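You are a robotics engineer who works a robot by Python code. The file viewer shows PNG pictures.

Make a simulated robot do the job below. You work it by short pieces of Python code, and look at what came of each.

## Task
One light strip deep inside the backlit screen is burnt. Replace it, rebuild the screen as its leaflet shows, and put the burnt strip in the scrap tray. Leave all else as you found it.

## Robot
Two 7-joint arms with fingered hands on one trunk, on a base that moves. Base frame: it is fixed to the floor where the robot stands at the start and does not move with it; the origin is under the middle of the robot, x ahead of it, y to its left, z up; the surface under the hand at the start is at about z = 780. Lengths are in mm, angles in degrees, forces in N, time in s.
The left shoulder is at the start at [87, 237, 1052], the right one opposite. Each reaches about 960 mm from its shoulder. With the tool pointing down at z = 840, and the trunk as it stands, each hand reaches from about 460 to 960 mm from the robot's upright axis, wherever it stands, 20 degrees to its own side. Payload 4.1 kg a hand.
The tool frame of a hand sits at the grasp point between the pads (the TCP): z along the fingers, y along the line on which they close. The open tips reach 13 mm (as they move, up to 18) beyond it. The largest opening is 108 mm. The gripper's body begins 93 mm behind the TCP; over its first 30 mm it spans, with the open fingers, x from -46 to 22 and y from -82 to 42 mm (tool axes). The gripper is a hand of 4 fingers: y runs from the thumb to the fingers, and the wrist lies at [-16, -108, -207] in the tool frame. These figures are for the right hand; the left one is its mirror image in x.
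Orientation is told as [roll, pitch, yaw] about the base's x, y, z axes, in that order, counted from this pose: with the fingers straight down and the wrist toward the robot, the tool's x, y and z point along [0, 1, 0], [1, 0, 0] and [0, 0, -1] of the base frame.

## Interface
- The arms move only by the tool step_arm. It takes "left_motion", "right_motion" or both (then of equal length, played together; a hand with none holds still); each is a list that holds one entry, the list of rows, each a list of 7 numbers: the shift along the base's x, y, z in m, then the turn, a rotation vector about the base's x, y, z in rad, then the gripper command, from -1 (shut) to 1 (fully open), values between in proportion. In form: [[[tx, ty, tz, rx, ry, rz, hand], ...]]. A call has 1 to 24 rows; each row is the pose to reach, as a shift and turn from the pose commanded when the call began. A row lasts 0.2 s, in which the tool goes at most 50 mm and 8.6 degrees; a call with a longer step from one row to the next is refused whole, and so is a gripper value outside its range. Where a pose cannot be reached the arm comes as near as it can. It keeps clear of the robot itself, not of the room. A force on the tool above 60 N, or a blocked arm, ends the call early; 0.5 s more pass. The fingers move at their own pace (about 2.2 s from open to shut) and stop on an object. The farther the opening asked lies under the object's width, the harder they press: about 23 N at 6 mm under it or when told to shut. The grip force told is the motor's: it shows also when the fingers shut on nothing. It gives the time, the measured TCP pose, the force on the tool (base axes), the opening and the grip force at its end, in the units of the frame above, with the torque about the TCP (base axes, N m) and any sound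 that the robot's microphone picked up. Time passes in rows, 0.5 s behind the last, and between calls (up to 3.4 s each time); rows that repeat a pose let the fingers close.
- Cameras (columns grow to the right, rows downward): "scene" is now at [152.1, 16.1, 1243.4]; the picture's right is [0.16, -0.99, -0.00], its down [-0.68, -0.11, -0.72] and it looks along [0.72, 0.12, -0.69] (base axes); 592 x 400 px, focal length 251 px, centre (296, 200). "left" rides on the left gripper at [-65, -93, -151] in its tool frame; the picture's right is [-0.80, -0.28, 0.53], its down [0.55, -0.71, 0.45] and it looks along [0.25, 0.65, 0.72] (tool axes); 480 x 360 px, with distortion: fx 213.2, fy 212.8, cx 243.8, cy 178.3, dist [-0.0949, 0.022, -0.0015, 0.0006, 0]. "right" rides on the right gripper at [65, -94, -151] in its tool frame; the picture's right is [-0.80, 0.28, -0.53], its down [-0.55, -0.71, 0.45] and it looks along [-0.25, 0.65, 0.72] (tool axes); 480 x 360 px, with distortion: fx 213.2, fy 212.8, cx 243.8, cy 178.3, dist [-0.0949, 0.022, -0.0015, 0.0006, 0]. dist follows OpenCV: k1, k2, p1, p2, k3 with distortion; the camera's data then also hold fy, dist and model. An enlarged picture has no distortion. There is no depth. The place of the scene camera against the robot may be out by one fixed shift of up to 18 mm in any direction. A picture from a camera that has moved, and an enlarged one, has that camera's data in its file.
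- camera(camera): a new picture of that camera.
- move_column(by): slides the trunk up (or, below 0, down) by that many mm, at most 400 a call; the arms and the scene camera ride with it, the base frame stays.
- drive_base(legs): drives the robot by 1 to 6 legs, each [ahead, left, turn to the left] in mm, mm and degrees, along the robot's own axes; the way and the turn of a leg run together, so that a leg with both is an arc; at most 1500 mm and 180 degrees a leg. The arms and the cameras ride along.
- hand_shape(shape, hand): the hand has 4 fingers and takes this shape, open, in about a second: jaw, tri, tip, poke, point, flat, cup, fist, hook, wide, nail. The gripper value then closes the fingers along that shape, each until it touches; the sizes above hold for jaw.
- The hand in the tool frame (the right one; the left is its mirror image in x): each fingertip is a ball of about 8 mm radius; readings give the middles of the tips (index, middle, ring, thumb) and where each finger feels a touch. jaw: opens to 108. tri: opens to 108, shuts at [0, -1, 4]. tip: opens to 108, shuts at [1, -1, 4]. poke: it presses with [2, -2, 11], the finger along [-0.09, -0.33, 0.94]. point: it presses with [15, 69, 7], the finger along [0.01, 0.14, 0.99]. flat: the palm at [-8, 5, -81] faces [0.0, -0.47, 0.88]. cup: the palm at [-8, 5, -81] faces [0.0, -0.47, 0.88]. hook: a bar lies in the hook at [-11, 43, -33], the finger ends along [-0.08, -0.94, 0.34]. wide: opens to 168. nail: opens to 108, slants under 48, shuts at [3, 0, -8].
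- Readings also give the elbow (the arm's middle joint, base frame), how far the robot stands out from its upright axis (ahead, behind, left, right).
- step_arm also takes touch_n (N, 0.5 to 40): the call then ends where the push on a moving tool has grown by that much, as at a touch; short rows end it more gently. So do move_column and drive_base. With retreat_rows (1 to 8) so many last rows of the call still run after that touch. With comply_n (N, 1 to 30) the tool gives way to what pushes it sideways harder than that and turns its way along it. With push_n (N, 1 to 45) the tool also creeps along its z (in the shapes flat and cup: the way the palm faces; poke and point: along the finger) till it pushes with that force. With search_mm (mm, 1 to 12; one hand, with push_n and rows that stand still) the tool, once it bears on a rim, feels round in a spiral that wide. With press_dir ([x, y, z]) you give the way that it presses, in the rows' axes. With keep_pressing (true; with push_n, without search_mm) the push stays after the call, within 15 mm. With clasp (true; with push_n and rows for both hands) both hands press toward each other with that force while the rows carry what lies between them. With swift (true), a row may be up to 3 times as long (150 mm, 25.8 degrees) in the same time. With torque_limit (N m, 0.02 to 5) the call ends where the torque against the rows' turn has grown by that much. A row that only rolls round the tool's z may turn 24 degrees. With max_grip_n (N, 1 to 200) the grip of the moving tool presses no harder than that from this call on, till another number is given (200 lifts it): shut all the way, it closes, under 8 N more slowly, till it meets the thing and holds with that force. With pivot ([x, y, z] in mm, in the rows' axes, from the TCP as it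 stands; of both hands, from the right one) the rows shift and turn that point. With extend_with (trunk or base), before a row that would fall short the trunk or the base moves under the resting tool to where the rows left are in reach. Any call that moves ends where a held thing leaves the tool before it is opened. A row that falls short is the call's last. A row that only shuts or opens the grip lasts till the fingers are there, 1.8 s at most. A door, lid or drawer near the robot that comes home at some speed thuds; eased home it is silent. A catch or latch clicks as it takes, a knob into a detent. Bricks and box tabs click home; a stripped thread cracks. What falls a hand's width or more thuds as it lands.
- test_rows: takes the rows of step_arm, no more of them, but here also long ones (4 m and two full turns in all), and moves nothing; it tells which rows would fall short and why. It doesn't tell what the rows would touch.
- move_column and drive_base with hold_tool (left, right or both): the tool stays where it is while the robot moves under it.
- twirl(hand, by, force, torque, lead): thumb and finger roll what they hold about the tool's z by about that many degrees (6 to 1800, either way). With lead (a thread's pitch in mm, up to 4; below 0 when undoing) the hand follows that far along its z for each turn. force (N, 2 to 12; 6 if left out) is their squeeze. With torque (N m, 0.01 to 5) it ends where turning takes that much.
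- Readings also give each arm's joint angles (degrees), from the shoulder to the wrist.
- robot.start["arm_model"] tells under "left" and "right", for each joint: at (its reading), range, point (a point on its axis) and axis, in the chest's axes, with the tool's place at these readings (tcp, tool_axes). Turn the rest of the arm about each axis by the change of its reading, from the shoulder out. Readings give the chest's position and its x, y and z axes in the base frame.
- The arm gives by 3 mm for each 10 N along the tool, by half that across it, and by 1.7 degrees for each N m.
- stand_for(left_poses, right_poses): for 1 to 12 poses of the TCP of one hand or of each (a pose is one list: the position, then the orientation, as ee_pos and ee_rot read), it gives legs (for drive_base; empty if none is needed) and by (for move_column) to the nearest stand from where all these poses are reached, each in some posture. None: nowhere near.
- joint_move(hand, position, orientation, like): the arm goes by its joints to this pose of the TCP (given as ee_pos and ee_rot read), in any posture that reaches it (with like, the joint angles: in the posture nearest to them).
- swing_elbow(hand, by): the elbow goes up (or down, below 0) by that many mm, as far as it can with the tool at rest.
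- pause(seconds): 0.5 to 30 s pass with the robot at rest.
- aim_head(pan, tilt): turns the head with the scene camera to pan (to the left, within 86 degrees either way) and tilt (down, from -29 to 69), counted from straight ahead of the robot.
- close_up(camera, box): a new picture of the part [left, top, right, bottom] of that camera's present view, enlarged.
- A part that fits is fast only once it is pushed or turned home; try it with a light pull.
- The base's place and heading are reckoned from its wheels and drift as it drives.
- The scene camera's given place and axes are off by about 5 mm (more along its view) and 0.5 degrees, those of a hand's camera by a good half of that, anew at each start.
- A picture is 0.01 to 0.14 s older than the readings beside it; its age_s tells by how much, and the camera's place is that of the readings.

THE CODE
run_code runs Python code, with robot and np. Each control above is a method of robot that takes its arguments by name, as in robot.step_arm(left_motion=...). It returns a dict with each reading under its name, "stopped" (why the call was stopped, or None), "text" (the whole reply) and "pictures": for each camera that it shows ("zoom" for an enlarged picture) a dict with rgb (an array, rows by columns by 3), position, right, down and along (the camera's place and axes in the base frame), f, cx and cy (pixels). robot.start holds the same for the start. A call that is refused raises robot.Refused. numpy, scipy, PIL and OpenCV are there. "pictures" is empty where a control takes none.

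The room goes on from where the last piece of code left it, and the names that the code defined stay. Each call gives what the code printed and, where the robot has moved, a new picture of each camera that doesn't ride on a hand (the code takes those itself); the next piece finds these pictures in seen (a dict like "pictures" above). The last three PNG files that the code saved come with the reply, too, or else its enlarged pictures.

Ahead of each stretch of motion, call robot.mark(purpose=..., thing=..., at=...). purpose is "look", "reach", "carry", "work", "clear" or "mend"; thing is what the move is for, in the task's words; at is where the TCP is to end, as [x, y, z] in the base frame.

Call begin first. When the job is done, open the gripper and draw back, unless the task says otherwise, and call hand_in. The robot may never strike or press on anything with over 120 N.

Request:
begin()

```text
The code runs in /workdir/runs/start0.
time_s: 0.0
left_ee_pos: [601.4, 302.6, 1007.7]
left_ee_rot: [0.0, 0.1, -0.1]
left_force: [0.7, 0.4, -0.5]
left_ft_torque: [0.0, 0.05, -0.01]
left_opening: 107.4
left_grasp_force: 0.0
left_shape: jaw
left_fingertips: [[-8.7, 61.3, 4.4], [10.5, 62.0, 4.4], [27.4, 62.1, -0.1], [6.4, -61.2, 2.2]]
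left_joint angles: [52.8, 55.2, -12.9, 124.9, 60.5, -113.2, 51.9]
left_elbow: [350.7, 502.6, 968.4]
right_ee_pos: [542.2, -148.1, 982.3]
right_ee_rot: [0.0, 0.1, 0.0]
right_force: [-0.4, -0.6, 0.4]
right_ft_torque: [-0.03, 0.03, 0.01]
right_opening: 107.5
right_grasp_force: 0.0
right_shape: jaw
right_fingertips: [[8.7, 61.4, 3.8], [-9.0, 62.3, 3.8], [-28.3, 62.2, 0.6], [-6.8, -61.2, 1.7]]
right_joint angles: [80.7, 62.0, -46.3, 118.2, -108.9, 97.6, -111.6]
right_elbow: [376.8, -483.0, 1113.1]
trunk travel left (down, up): [-550.0, 390.0]
robot x, y, heading: [1.2, 3.2, -0.1]
stands out: [685.0, 289.0, 588.0, 559.0]
chest position: [4.8, 1.1, 1043.8]
chest axes: [[1.0, 0.0, -0.0041], [0.0, 1.0, -0.0003], [0.0041, 0.0003, 1.0]]
head pan, tilt: [9.2, 43.4]
at 0 s; pictures: scene
```

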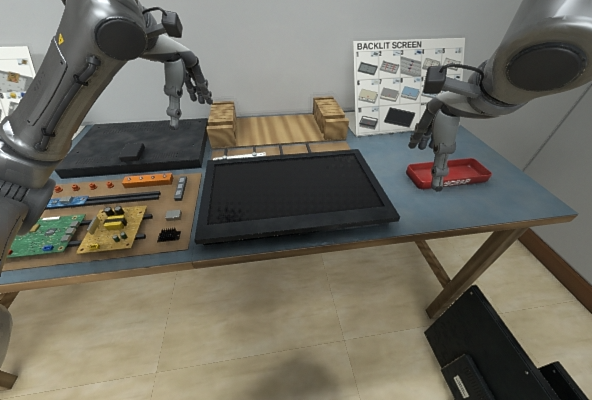

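```python
from PIL import Image
import json
print(robot.start.keys())
print(robot.start["arm_model"])
p=robot.start["pictures"]["scene"]
print({k:v for k,v in p.items() if k!='rgb'})
def cu(cam,box,name):
    r=robot.close_up(camera=cam,box=box)
    p=r["pictures"]["zoom"]
    Image.fromarray(p["rgb"]).save(name)
    print(name,p["rgb"].shape,{k:v for k,v in p.items() if k!='rgb'})
    return p
a=cu("scene",[345,30,475,140],"a.png")
b=cu("scene",[185,130,410,260],"b.png")
c=cu("scene",[190,85,370,175],"c.png")
```

```text
dict_keys(['stopped', 'text', 'time_s', 'left_ee_pos', 'left_ee_rot', 'left_force', 'left_ft_torque', 'left_opening', 'left_grasp_force', 'left_shape', 'left_fingertips', 'left_joint angles', 'left_elbow', 'right_ee_pos', 'right_ee_rot', 'right_force', 'right_ft_torque', 'right_opening', 'right_grasp_force', 'right_shape', 'right_fingertips', 'right_joint angles', 'right_elbow', 'trunk travel left (down, up)', 'robot x, y, heading', 'stands out', 'chest position', 'chest axes', 'head pan, tilt', 'pictures', 'arm_model'])
{'left': {'at': [52.78, 55.23, -12.94, 124.91, 60.5, -113.18, 51.92], 'range': [[-66.0, 170.0], [-23.0, 147.0], [-147.0, 147.0], [2.0, 144.0], [-164.0, 164.0], [-115.0, 115.0], [-172.0, 172.0]], 'point': [[65.7, 165.3, 0.6], [83.0, 236.4, 8.9], [155.2, 320.1, -22.1], [345.5, 503.9, -75.2], [396.8, 439.6, -1.8], [485.1, 317.3, 176.8], [518.5, 317.4, 133.1]], 'axis': [[0.0012, -0.9552, -0.2958], [0.6018, -0.2356, 0.7631], [-0.6283, -0.7295, 0.2703], [0.3458, -0.5731, -0.743], [-0.2119, 0.7237, -0.6568], [-0.6252, -0.6169, -0.478], [-0.6071, -0.0004, 0.7946]], 'slides': [False, False, False, False, False, False, False], 'tcp': [594.7, 301.2, -29.4], 'tool_axes': [[-0.0004, 1.0, 0.0003], [1.0, 0.0004, 0.0066], [0.0066, 0.0003, -1.0]]}, 'right':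 {'at': [80.68, 61.96, -46.26, 118.16, -108.86, 97.57, -111.6], 'range': [[-66.0, 170.0], [-23.0, 147.0], [-147.0, 147.0], [2.0, 144.0], [-164.0, 164.0], [-115.0, 115.0], [-172.0, 172.0]], 'point': [[65.7, -166.0, 0.5], [87.1, -234.2, 18.0], [167.5, -315.4, 29.6], [374.5, -483.8, 70.0], [425.2, -396.1, 113.6], [424.0, -165.3, 150.1], [457.4, -165.2, 106.4]], 'axis': [[-0.0012, -0.9554, 0.2952], [-0.158, -0.2913, -0.9435], [0.7002, -0.7068, 0.101], [-0.3672, -0.2352, 0.8999], [0.2093, 0.9218, 0.3264], [-0.7389, 0.3677, -0.5646], [0.6073, 0.0005, -0.7944]], 'slides': [False, False, False, False, False, False, False], 'tcp': [533.7, -149.0, -56.1], 'tool_axes': [[-0.0006, 1.0, 0.0002], [1.0, 0.0006, 0.0069], [0.0069, 0.0002, -1.0]]}}
{'position': array([ 152.1,   16.1, 1243.4]), 'right': array([ 1.592e-01, -9.872e-01, -3.000e-04]), 'down': array([-0.6807, -0.1096, -0.7243]), 'along': array([ 0.7151,  0.1156, -0.6894]), 'f': 251.3, 'cx': 296.0, 'cy': 200.0, 'age_s': 0.086}
a.png (400, 592, 3) {'position': array([ 152.1,   16.1, 1243.4]), 'right': array([ 1.592e-01, -9.872e-01, -3.000e-04]), 'down': array([-0.6807, -0.1096, -0.7243]), 'along': array([ 0.7151,  0.1156, -0.6894]), 'f': 913.9, 'cx': -118.5, 'cy': 618.2, 'age_s': 0.086}
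b.png (400, 592, 3) {'position': array([ 152.1,   16.1, 1243.4]), 'right': array([ 1.592e-01, -9.872e-01, -3.000e-04]), 'down': array([-0.6807, -0.1096, -0.7243]), 'along': array([ 0.7151,  0.1156, -0.6894]), 'f': 661.3, 'cx': 292.1, 'cy': 213.2, 'age_s': 0.086}
c.png (400, 592, 3) {'position': array([ 152.1,   16.1, 1243.4]), 'right': array([ 1.592e-01, -9.872e-01, -3.000e-04]), 'down': array([-0.6807, -0.1096, -0.7243]), 'along': array([ 0.7151,  0.1156, -0.6894]), 'f': 826.6, 'cx': 348.6, 'cy': 430.2, 'age_s': 0.086}
at 0 s; pictures: a.png, b.png, c.png
```

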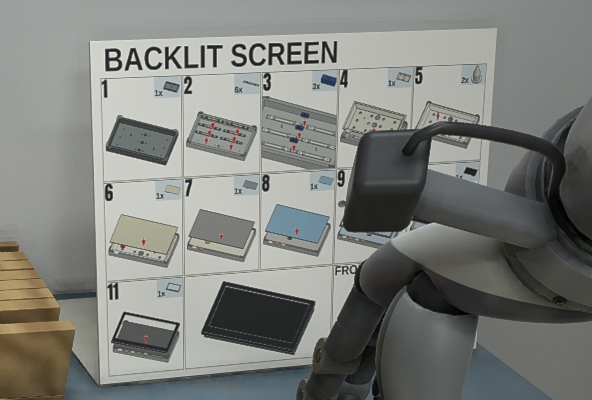

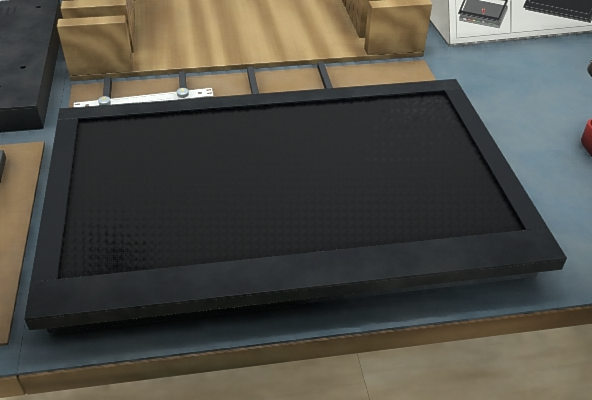

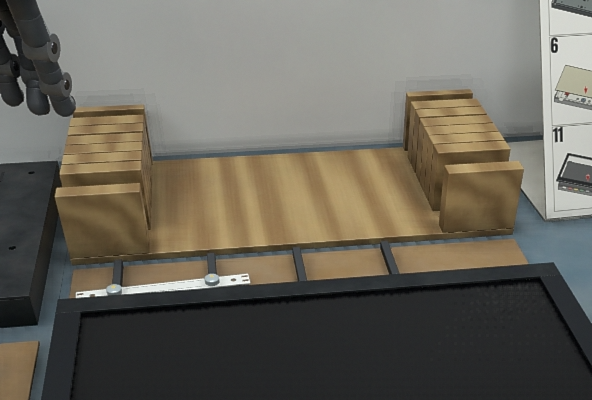

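```python
def cam(camn,name):
    r=robot.camera(camera=camn)
    p=r["pictures"][camn]
    Image.fromarray(p["rgb"]).save(name)
    print(name,p["rgb"].shape,{k:v for k,v in p.items() if k!='rgb'})
    return p
L0=cam("left","l.png")
R0=cam("right","r.png")
d=cu("scene",[0,110,215,280],"d.png")
```

```text
l.png (360, 480, 3) {'position': array([ 508.9,  237.4, 1157.4]), 'right': array([-0.2833, -0.7979, -0.5321]), 'down': array([-0.7067,  0.5488, -0.4466]), 'along': array([ 0.6483,  0.2495, -0.7194]), 'f': 213.2, 'cx': 243.8, 'cy': 178.3, 'fy': 212.8, 'dist': array([-0.0949,  0.022 , -0.0015,  0.0006,  0.    ]), 'model': 'radial', 'age_s': 0.07}
r.png (360, 480, 3) {'position': array([ 448.4,  -82.8, 1135.1]), 'right': array([ 0.2829, -0.7978,  0.5325]), 'down': array([-0.7055, -0.5492, -0.448 ]), 'along': array([ 0.6498, -0.2489, -0.7182]), 'f': 213.2, 'cx': 243.8, 'cy': 178.3, 'fy': 212.8, 'dist': array([-0.0949,  0.022 , -0.0015,  0.0006,  0.    ]), 'model': 'radial', 'age_s': 0.092}
d.png (400, 592, 3) {'position': array([ 152.1,   16.1, 1243.4]), 'right': array([ 1.592e-01, -9.872e-01, -3.000e-04]), 'down': array([-0.6807, -0.1096, -0.7243]), 'along': array([ 0.7151,  0.1156, -0.6894]), 'f': 591.4, 'cx': 696.5, 'cy': 211.8, 'age_s': 0.086}
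at 0 s; pictures: l.png, r.png, d.png
```

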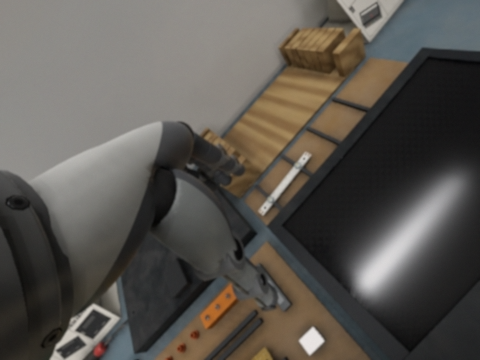

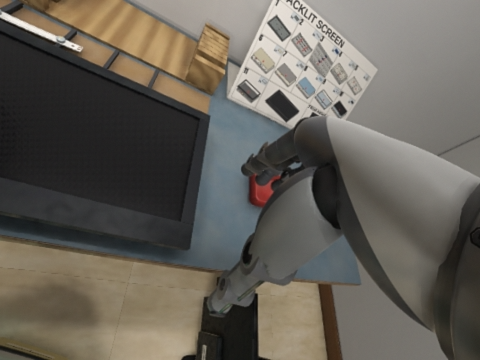

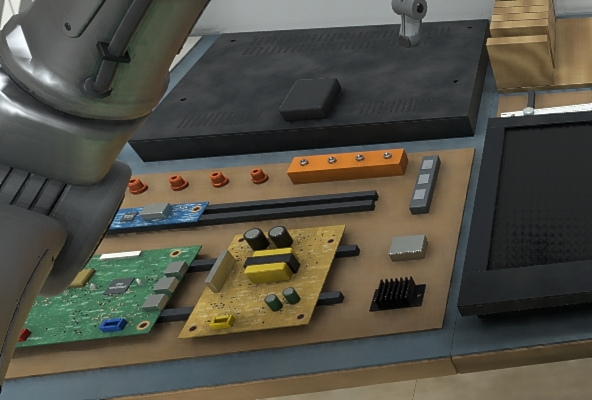

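```python
e=cu("right",[220,0,385,135],"a.png")
e=cu("scene",[352,48,412,92],"b.png")
e=cu("scene",[395,48,465,92],"c.png")
```

```text
a.png (358, 480, 3) {'position': array([ 448.4,  -82.8, 1135.1]), 'right': array([ 0.2829, -0.7978,  0.5325]), 'down': array([-0.7055, -0.5492, -0.448 ]), 'along': array([ 0.6498, -0.2489, -0.7182]), 'f': 505.6, 'cx': 87.3, 'cy': 461.6, 'age_s': 0.092}
b.png (400, 592, 3) {'position': array([ 152.1,   16.1, 1243.4]), 'right': array([ 1.592e-01, -9.872e-01, -3.000e-04]), 'down': array([-0.6807, -0.1096, -0.7243]), 'along': array([ 0.7151,  0.1156, -0.6894]), 'f': 2284.8, 'cx': -485.8, 'cy': 1381.8, 'age_s': 0.086}
c.png (400, 592, 3) {'position': array([ 152.1,   16.1, 1243.4]), 'right': array([ 1.592e-01, -9.872e-01, -3.000e-04]), 'down': array([-0.6807, -0.1096, -0.7243]), 'along': array([ 0.7151,  0.1156, -0.6894]), 'f': 2125.6, 'cx': -837.3, 'cy': 1299.4, 'age_s': 0.086}
at 0 s; pictures: a.png, b.png, c.png
```

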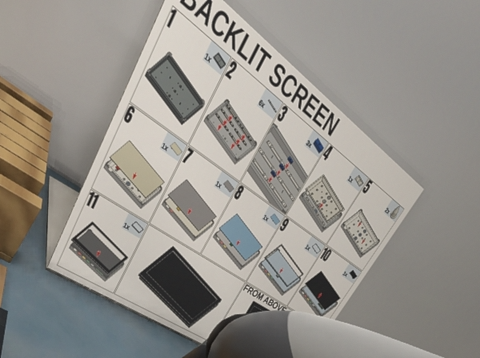

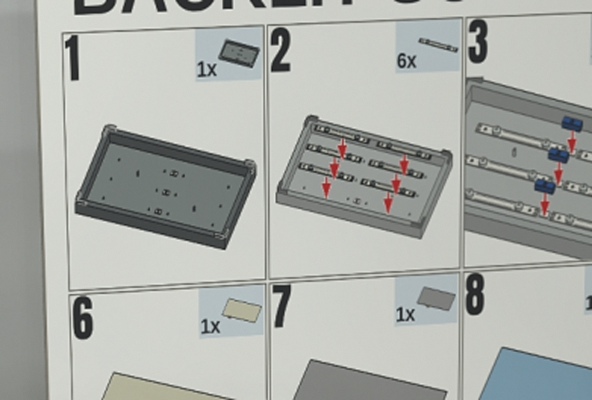

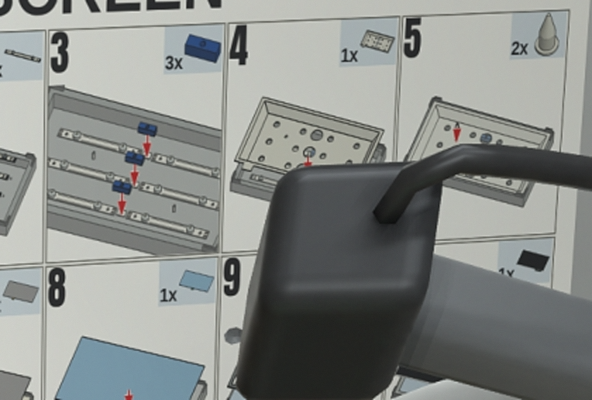

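```python
def cu2(camn,box,name,scale=2):
    r=robot.close_up(camera=camn,box=box)
    p=r["pictures"]["zoom"]
    im=Image.fromarray(p["rgb"])
    im=im.resize((int(im.width*scale),int(im.height*scale)),Image.LANCZOS)
    im.save(name)
    return p
e=cu2("scene",[352,74,440,140],"a.png")
e=cu2("right",[300,40,380,120],"b.png",2.5)
e=cu2("right",[260,60,340,130],"c.png",2.5)
```

```text
at 0 s; pictures: a.png, b.png, c.png
```

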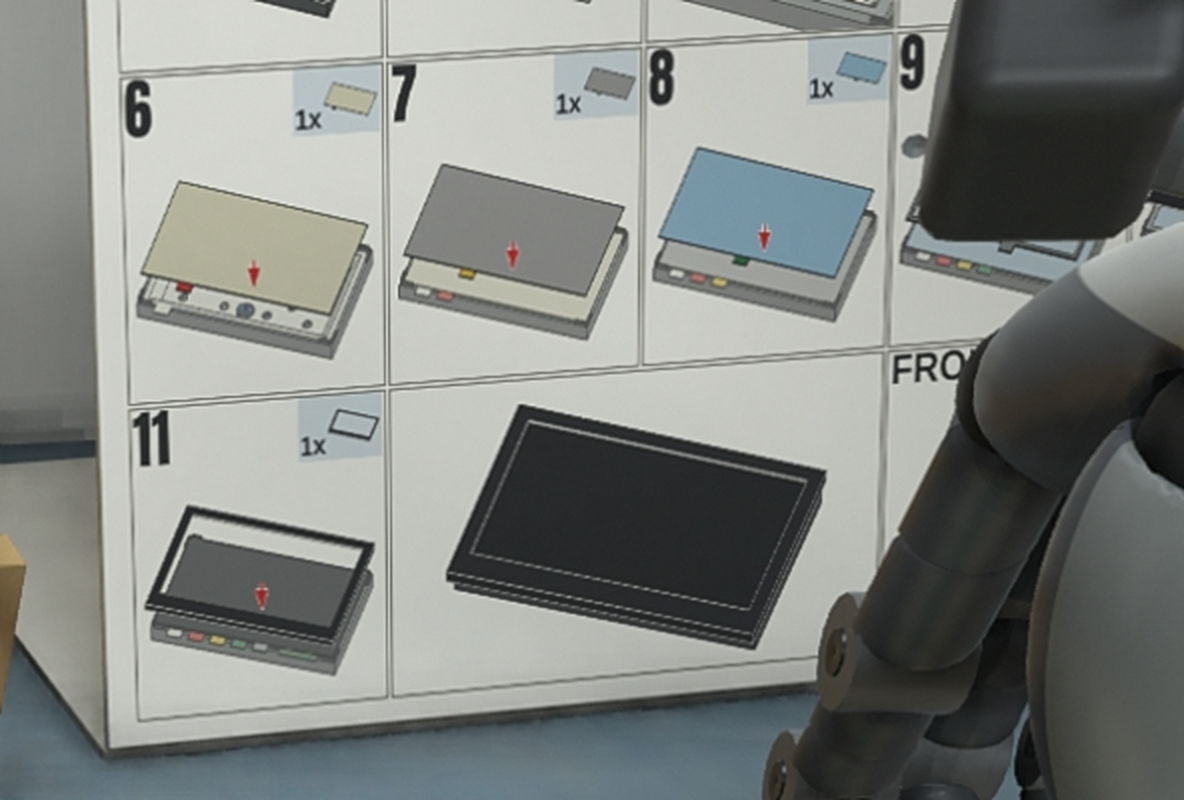

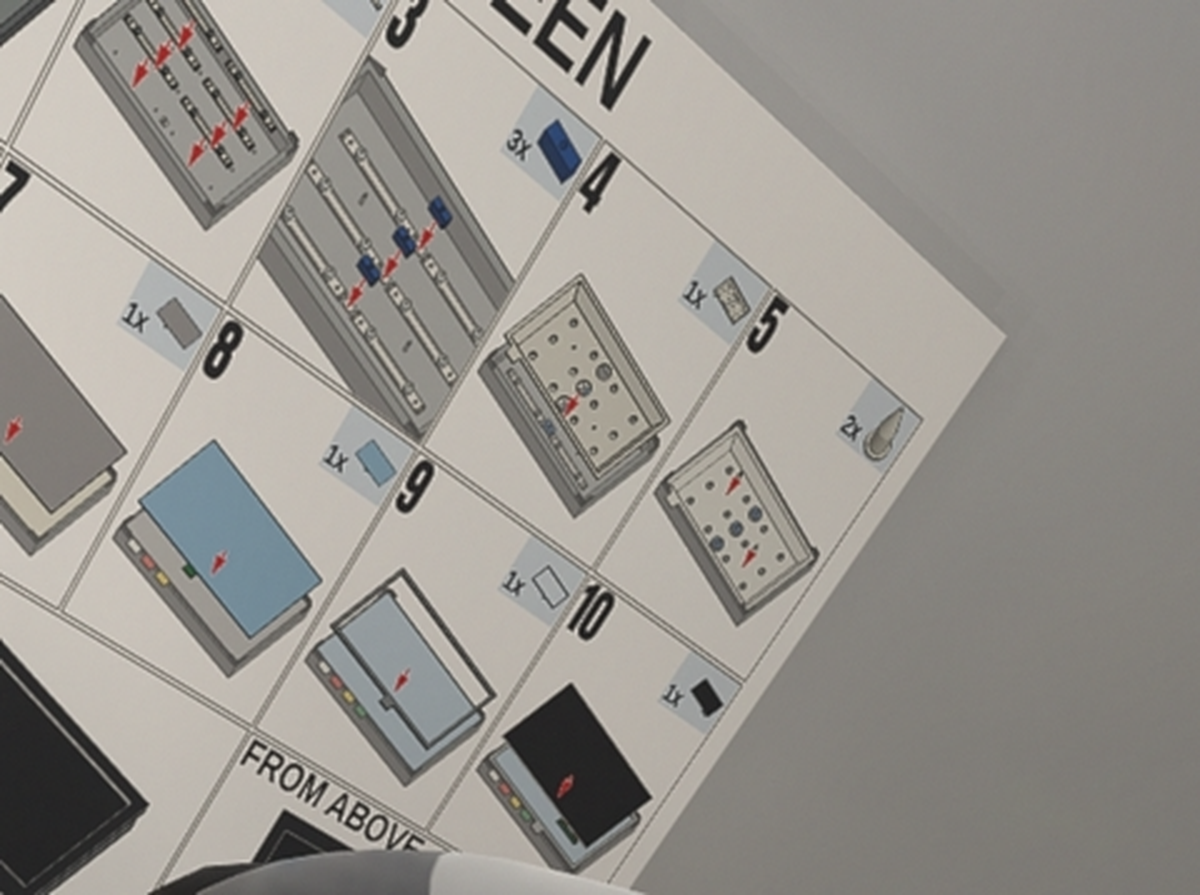

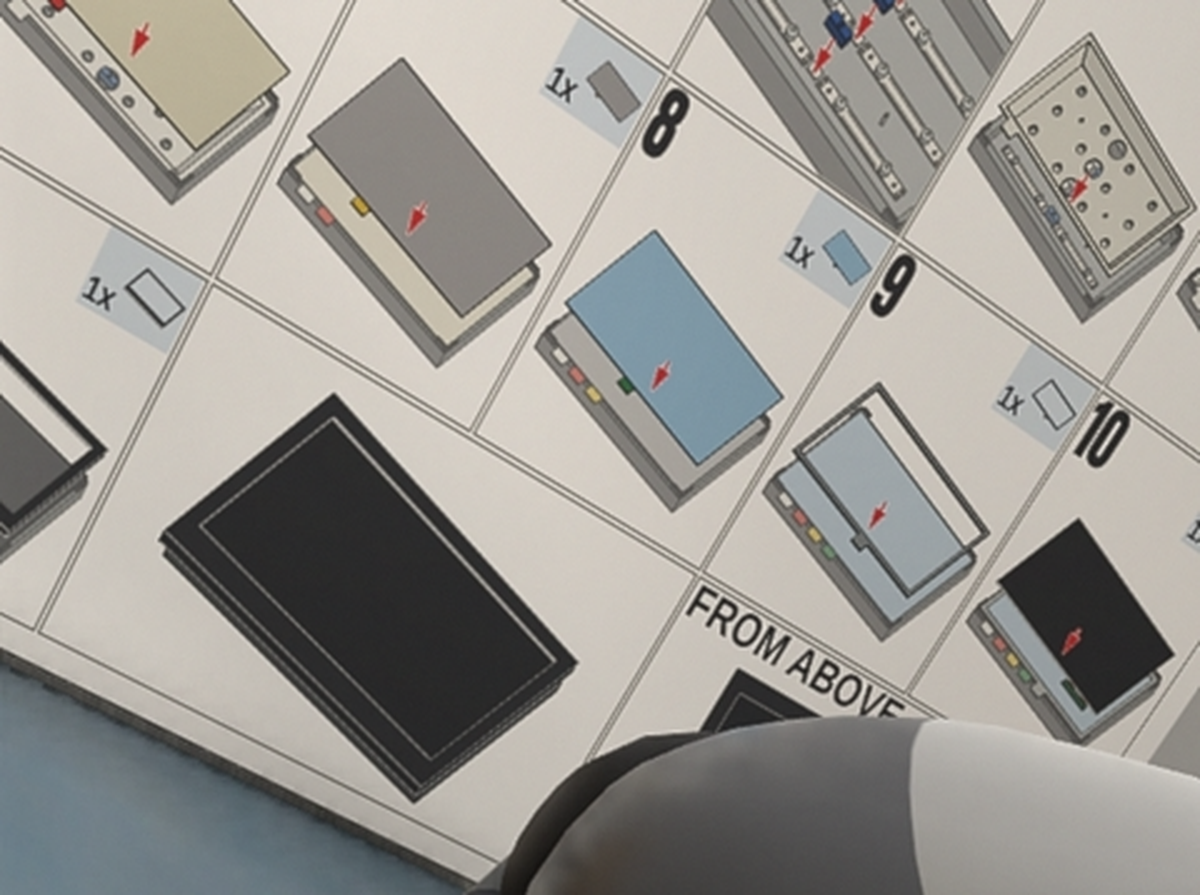

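```python
import cv2
def ray(p,u,v):
    if 'dist' in p and p.get('dist') is not None:
        K=np.array([[p['f'],0,p['cx']],[0,p.get('fy',p['f']),p['cy']],[0,0,1]])
        xy=cv2.undistortPoints(np.array([[[u,v]]],float),K,np.array(p['dist'],float))[0,0]
    else:
        xy=[(u-p['cx'])/p['f'],(v-p['cy'])/p['f']]
    d=np.array(p['along'])+xy[0]*np.array(p['right'])+xy[1]*np.array(p['down'])
    return np.array(p['position'],float),d/np.linalg.norm(d)
def onz(p,u,v,z):
    o,d=ray(p,u,v); return o+d*(z-o[2])/d[2]
def onplane(p,u,v,p0,n):
    o,d=ray(p,u,v); n=np.array(n,float); return o+d*np.dot(np.array(p0)-o,n)/np.dot(d,n)
def tri(*obs):
    A=np.zeros((3,3));b=np.zeros(3);R=[]
    for p,u,v in obs:
        o,d=ray(p,u,v);M=np.eye(3)-np.outer(d,d);A+=M;b+=M@o;R.append((o,M))
    X=np.linalg.solve(A,b)
    return X,[round(float(np.linalg.norm(M@(X-o))),1) for o,M in R]
def proj(p,X):
    X=np.atleast_2d(np.array(X,float))-np.array(p['position'])
    z=X@np.array(p['along']);x=X@np.array(p['right'])/z;y=X@np.array(p['down'])/z
    if p.get('dist') is not None:
        k1,k2,p1,p2,k3=p['dist'];r2=x*x+y*y;f=1+k1*r2+k2*r2*r2+k3*r2**3
        x,y=x*f+2*p1*x*y+p2*(r2+2*x*x),y*f+p1*(r2+2*y*y)+2*p2*x*y
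    return np.stack([p['cx']+p['f']*x,p['cy']+p.get('fy',p['f'])*y],-1)
def zoom(camn,box):
    return robot.close_up(camera=camn,box=[float(b) for b in box])["pictures"]["zoom"]
def scaled(p,s):
    q=dict(p); im=Image.fromarray(p['rgb']); im=im.resize((int(round(im.width*s)),int(round(im.height*s))),Image.LANCZOS)
    q['rgb']=np.array(im); q['f']=p['f']*s
    if 'fy' in p: q['fy']=p['fy']*s
    q['cx']=(p['cx']+.5)*s-.5; q['cy']=(p['cy']+.5)*s-.5
    return q
def gam(rgb,g):
    return (255*(rgb/255.)**g).astype(np.uint8)
def save(p,name,g=1):
    Image.fromarray(gam(p['rgb'],g)).save(name)
def Z(camn,box,name,s=2,g=1):
    p=scaled(zoom(camn,box),s); save(p,name,g); return p
A=Z("scene",[185,195,283,261],"a.png",2,0.6)
B=Z("scene",[315,180,413,246],"b.png",2,0.6)
C=Z("scene",[195,95,293,171],"c.png",2,0.8)
```

```text
at 0 s; pictures: a.png, b.png, c.png
```

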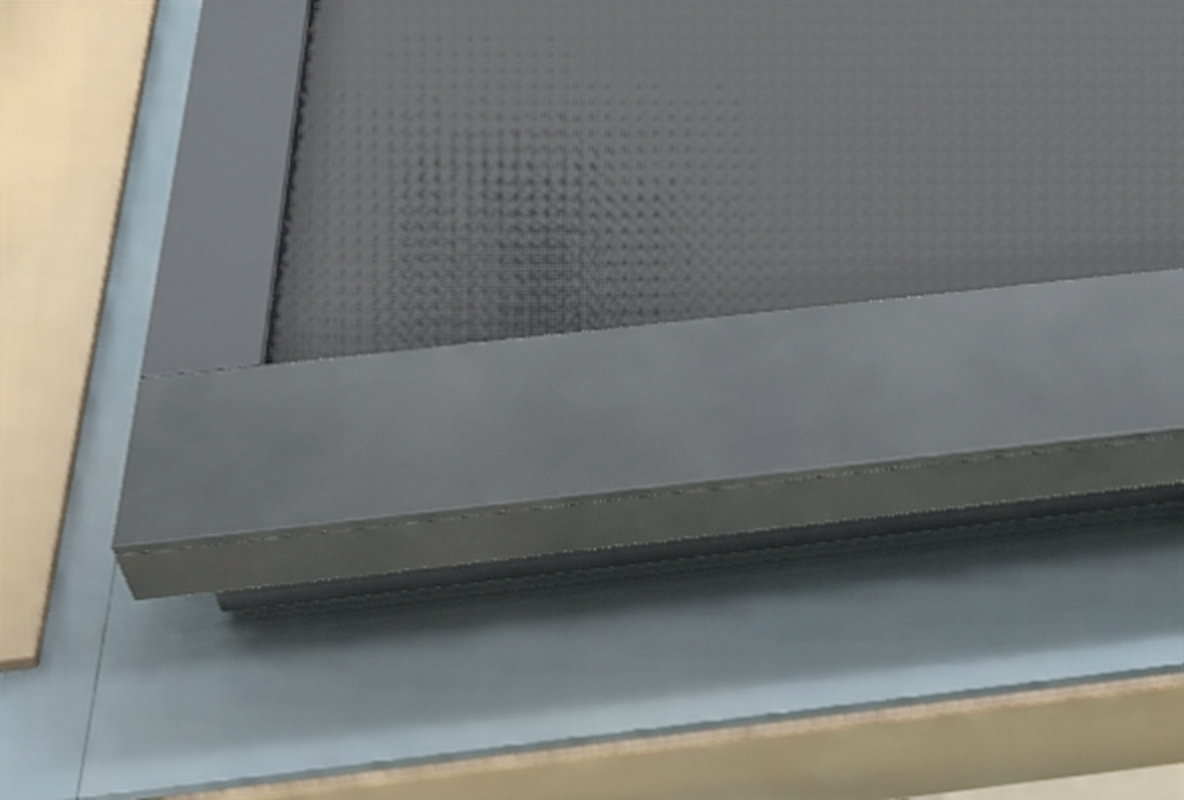

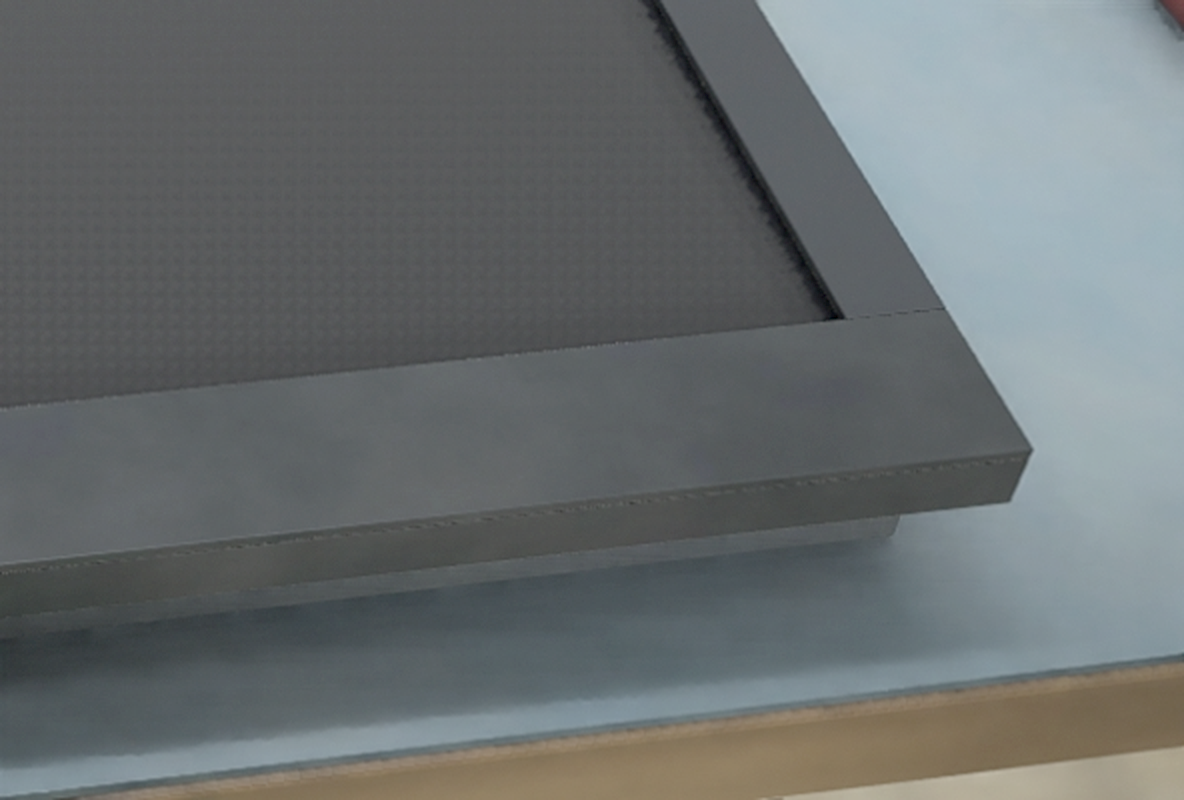

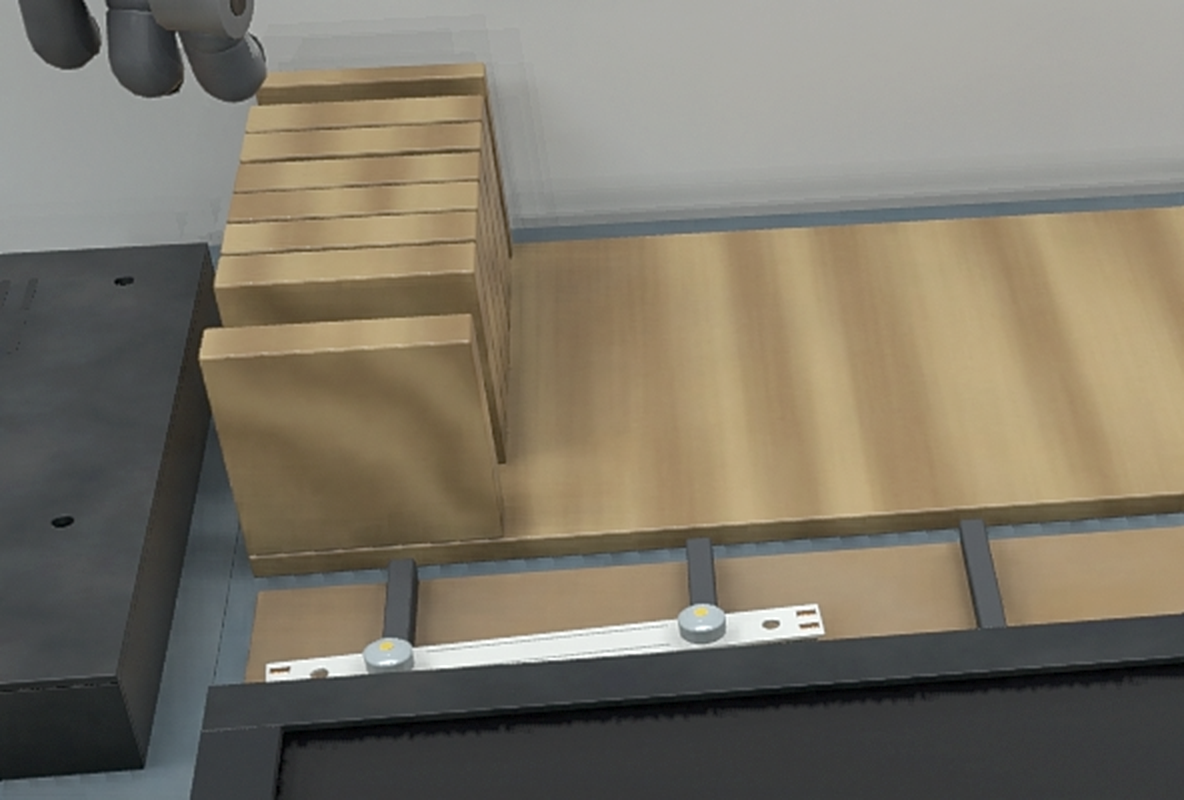

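```python
D=Z("right",[130,15,250,135],"a.png",2.5,0.7)
E=Z("right",[130,190,250,280],"b.png",2.5,0.6)
F=Z("left",[200,120,330,250],"c.png",2.5,0.7)
```

```text
at 0 s; pictures: a.png, b.png, c.png
```

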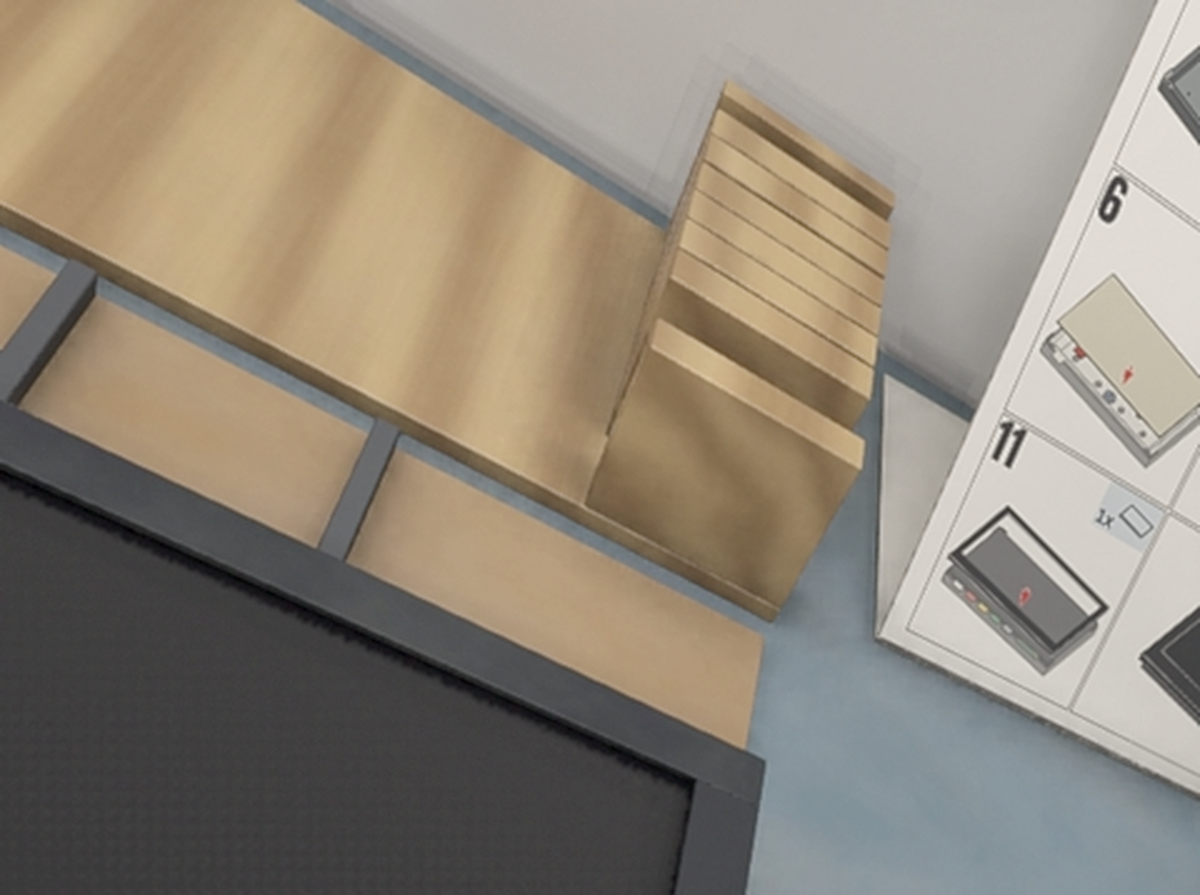

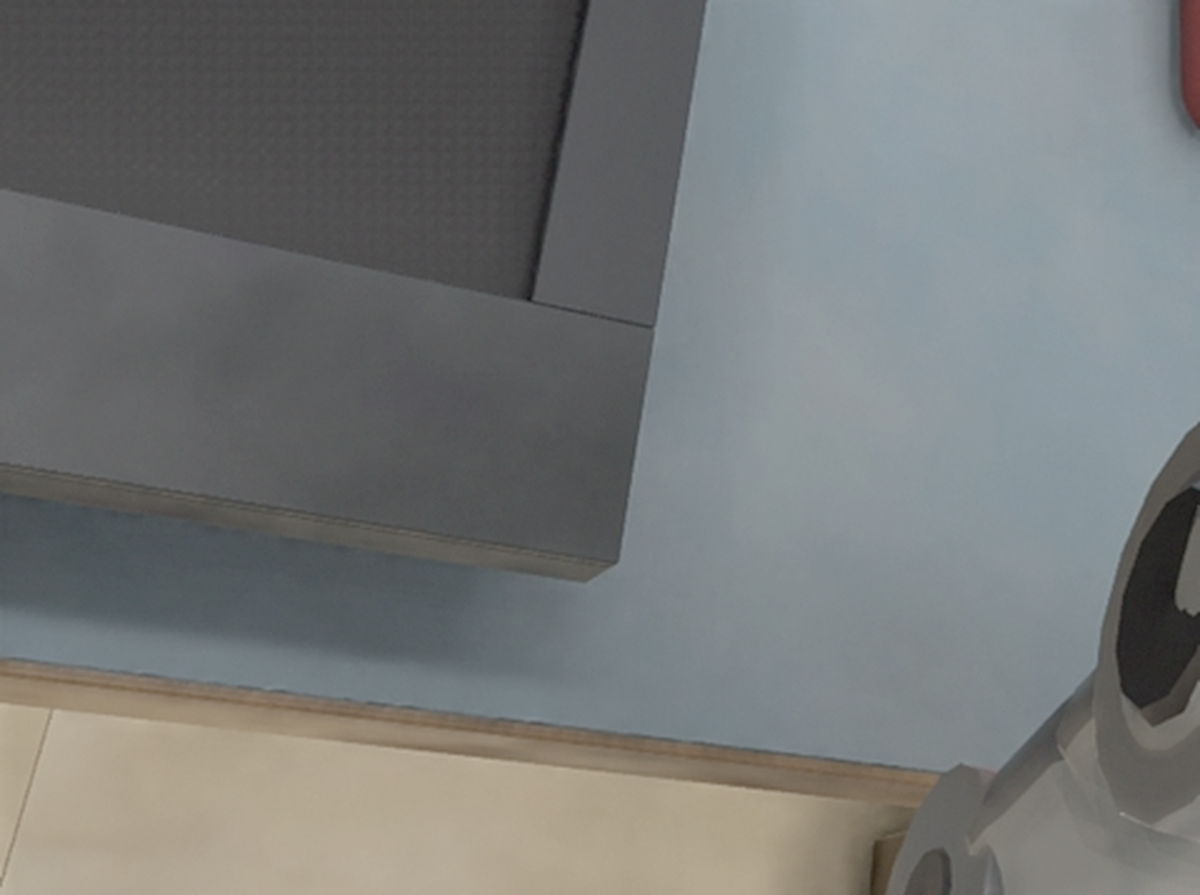

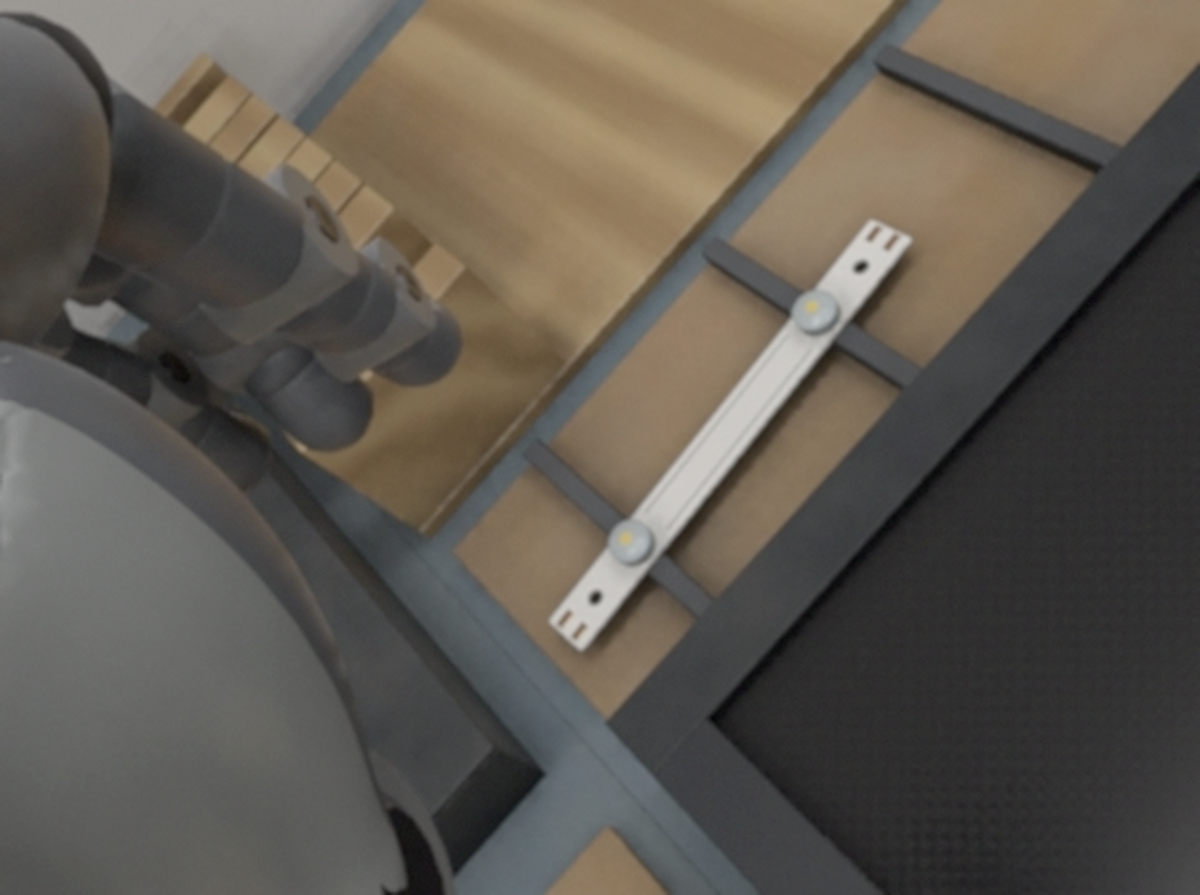

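```python
G=Z("scene",[290,90,388,166],"a.png",2,0.8)
H=Z("left",[270,10,440,110],"b.png",2.5,0.7)
I=Z("scene",[390,130,510,210],"c.png",2,0.8)
```

```text
at 0 s; pictures: a.png, b.png, c.png
```

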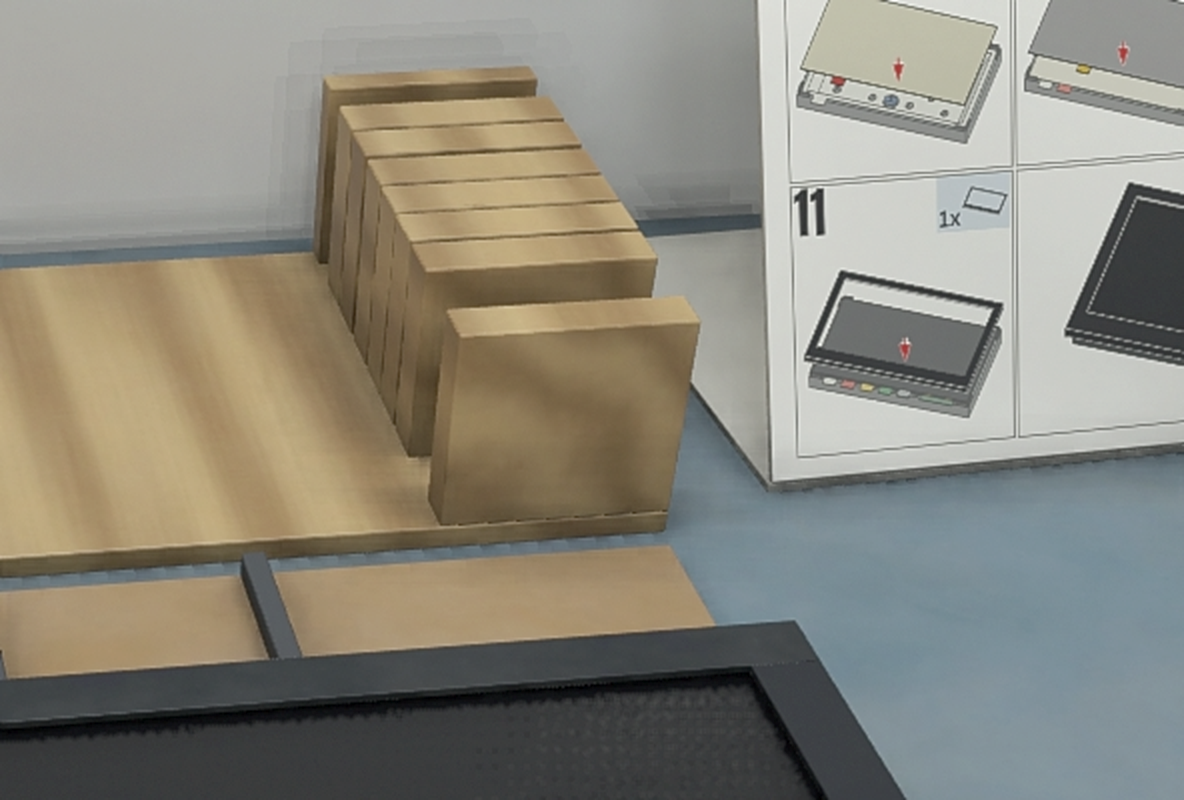

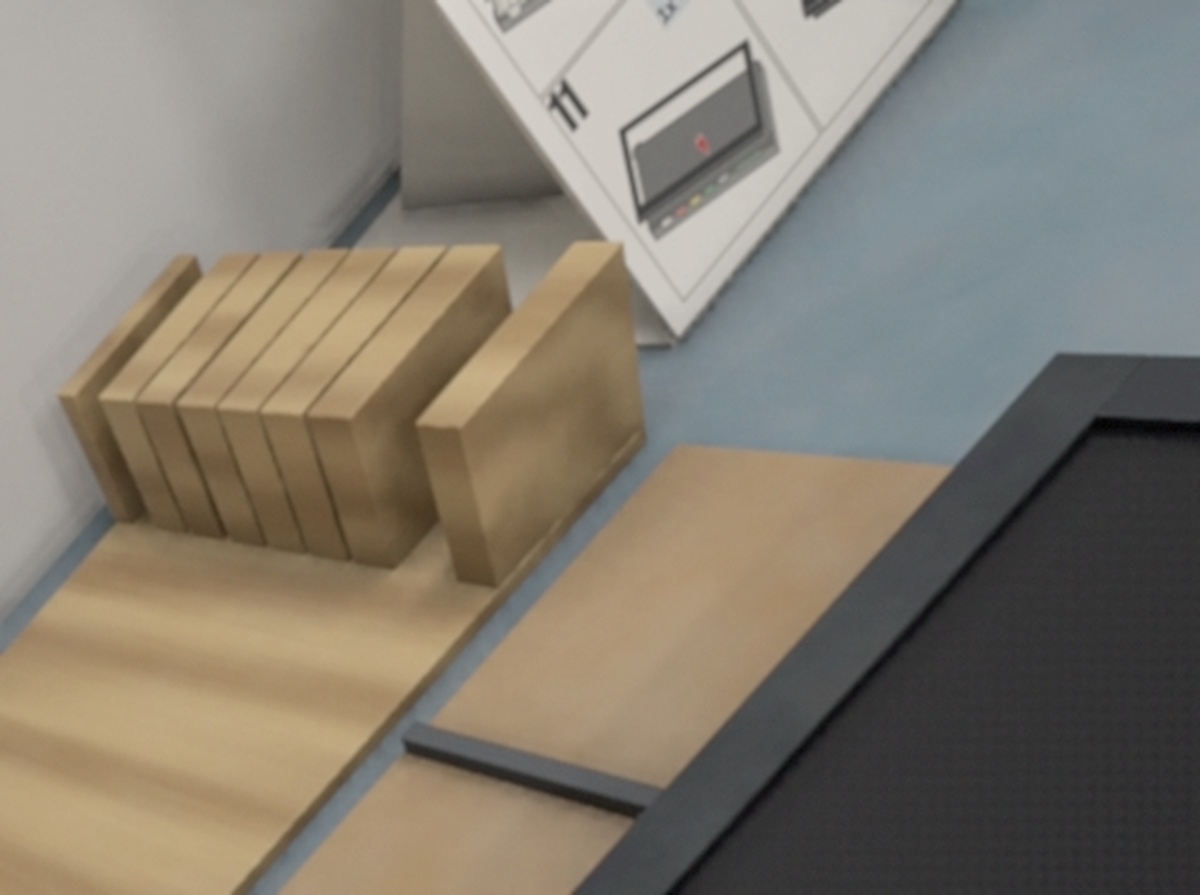

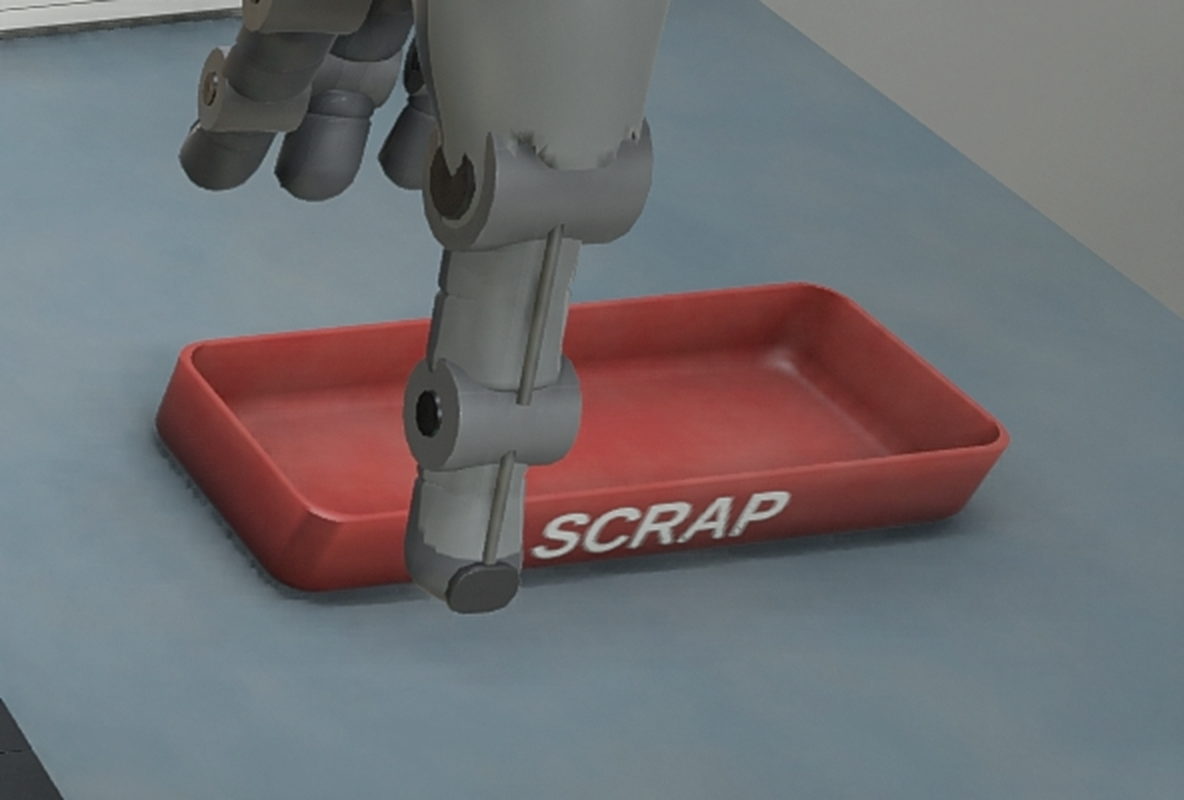

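```python
np.set_printoptions(precision=1,suppress=True)
Jm={}
pts={
'bez_FR':[(G,796,621),(D,765,760),(H,1057,353)],
'bez_FRin':[(G,752,668),(D,695,780),(H,1095,418)],
'bez_FL':[(C,209,687),(F,607,722)],
'bez_FLin':[(C,283,727),(F,709,717)],
'bez_NR':[(B,1032,450),(E,619,562)],
'bez_NRlow':[(B,1011,501),(E,585,582)],
'bez_NRin':[(B,845,318),(E,532,301)],
'rackR_front_top_in':[(G,461,337),(D,651,346),(H,461,427)],
'rackR_front_top_out':[(G,700,322),(D,860,468),(H,622,243)],
'rackR_front_top_back_in':[(G,447,310),(D,659,318),(H,417,424)],
'rackR_2_top_in':[(G,427,272),(D,669,277),(H,353,418)],
'rackR_back_top_in':[(G,323,76),(D,726,82),(H,59,397)],
'rackR_7_back_in':[(G,340,107),(D,720,110),(H,100,399)],
'rackR_bot_in':[(G,441,524),(D,586,505),(H,495,585)],
'rackR_bot_out':[(G,665,530),(D,773,621),(H,645,441)],
'mat_FR':[(G,671,545),(D,763,637),(H,678,446)],
'rackL_front_top_in':[(C,471,342),(F,466,268)],
'rackL_bot_out':[(C,254,576),(F,427,539)],
'mat_FL':[(C,258,592),(F,455,550)],
'strip_h1':[(C,771,624),(F,861,267)],
'strip_h2':[(C,319,673),(F,596,597)],
'strip_c1':[(C,819,604),(F,872,219)],
'strip_c2':[(C,826,634),(F,912,239)],
'strip_c3':[(C,265,663),(F,549,621)],
'leaflet':[(G,771,488),(D,878,638),(H,678,340)],
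}
for k,v in pts.items():
    print(k,*tri(*v), tri(*v[1:])[0] if len(v)==3 else '')
```

```text
bez_FR [816.2 -63.5 836.3] [3.1, 2.4, 1.2] [817.2 -64.1 833.4]
bez_FRin [790.2 -51.  835.9] [3.4, 2.6, 1.3] [791.1 -51.5 832.7]
bez_FL [663.9 335.5 860.2] [1.0, 1.0] 
bez_FLin [653.4 312.6 857.9] [0.5, 0.5] 
bez_NR [ 546.1 -147.1  847.2] [1.3, 1.3] 
bez_NRlow [ 545.6 -146.8  834.2] [1.2, 1.2] 
bez_NRin [ 573.  -117.4  848.4] [1.6, 1.6] 
rackR_front_top_in [914.9  40.6 864.1] [4.2, 1.8, 2.7] [916.   40.6 860.9]
rackR_front_top_out [941.2 -31.8 862.6] [3.4, 1.5, 2.1] [942.1 -32.  860.1]
rackR_front_top_back_in [931.   46.  864.3] [4.5, 1.8, 3.1] [932.2  46.  860.9]
rackR_2_top_in [955.7  54.5 864.7] [4.5, 1.8, 3.0] [956.8  54.6 861.4]
rackR_back_top_in [1107.8  104.   863.2] [5.8, 1.8, 4.3] [1109.5  104.   859.2]
rackR_7_back_in [1083.4   95.2  863.1] [5.0, 1.3, 4.1] [1084.8   95.3  859.7]
rackR_bot_in [915.3  40.7 800. ] [3.8, 2.9, 1.3] [917.2  40.2 796. ]
rackR_bot_out [940.5 -31.7 790.8] [3.0, 2.1, 1.4] [942.2 -32.5 787.6]
mat_FR [924.9 -33.1 793.8] [3.6, 2.4, 1.7] [926.7 -33.9 790.1]
rackL_front_top_in [791.3 310.5 889. ] [3.2, 3.2] 
rackL_bot_out [769.3 378.3 822.4] [0.2, 0.2] 
mat_FL [756.6 370.  826.1] [0.6, 0.6] 
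strip_h1 [767.3 223.9 821.7] [2.3, 2.3] 
strip_h2 [713.3 333.5 831.2] [0.3, 0.3] 
strip_c1 [780.7 213.5 820.6] [2.5, 2.5] 
strip_c2 [767.3 208.1 819.8] [2.5, 2.5] 
strip_c3 [713.6 348.4 832.8] [0.6, 0.6] 
leaflet [971.9 -66.6 792.7] [2.4, 1.8, 0.9] [973.7 -67.8 790.1]
at 0 s; pictures: none, as the robot has not moved
```

```python
from scipy.optimize import least_squares
from scipy.spatial.transform import Rotation as Rot
R0t=np.array([[0,1,0],[1,0,0],[0,0,-1]],float).T
def Rtool(rpy): return Rot.from_euler('xyz',rpy,degrees=True).as_matrix()@R0t
S=robot.start
for h in ['left','right']:
    R=Rtool(S[h+'_ee_rot']);P=np.array(S[h+'_ee_pos'])
    tips=P+np.array(S[h+'_fingertips'])@R.T
    print(h,tips, proj(C if h=='left' else I,tips))
J=Z("scene",[150,70,230,135],"a.png",2,0.8)
print(proj(J,np.array(S['left_ee_pos'])+np.array(S['left_fingertips'])@Rtool(S['left_ee_rot']).T))
K=Z("left",[330,230,480,360],"b.png",2.5,0.6)
M=Z("right",[0,0,140,110],"c.png",2.5,0.7)
```

```text
left [[ 662.7  293.8 1003.2]
 [ 663.4  313.  1003.2]
 [ 663.5  329.9 1007.7]
 [ 540.2  309.1 1005.6]] [[ 233.7  146.7]
 [ 150.   139.2]
 [  70.   113. ]
 [-125.7  415.2]]
right [[ 603.6 -139.4  978.4]
 [ 604.5 -157.1  978.4]
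 [ 604.4 -176.4  981.6]
 [ 481.  -154.9  980.7]] [[219.8 196.3]
 [313.  201.7]
 [422.6 196.3]
 [456.8 603.5]]
[[837.5 479.2]
 [739.6 470.4]
 [646.2 439.8]
 [417.3 793.1]]
at 0 s; pictures: a.png, b.png, c.png
```

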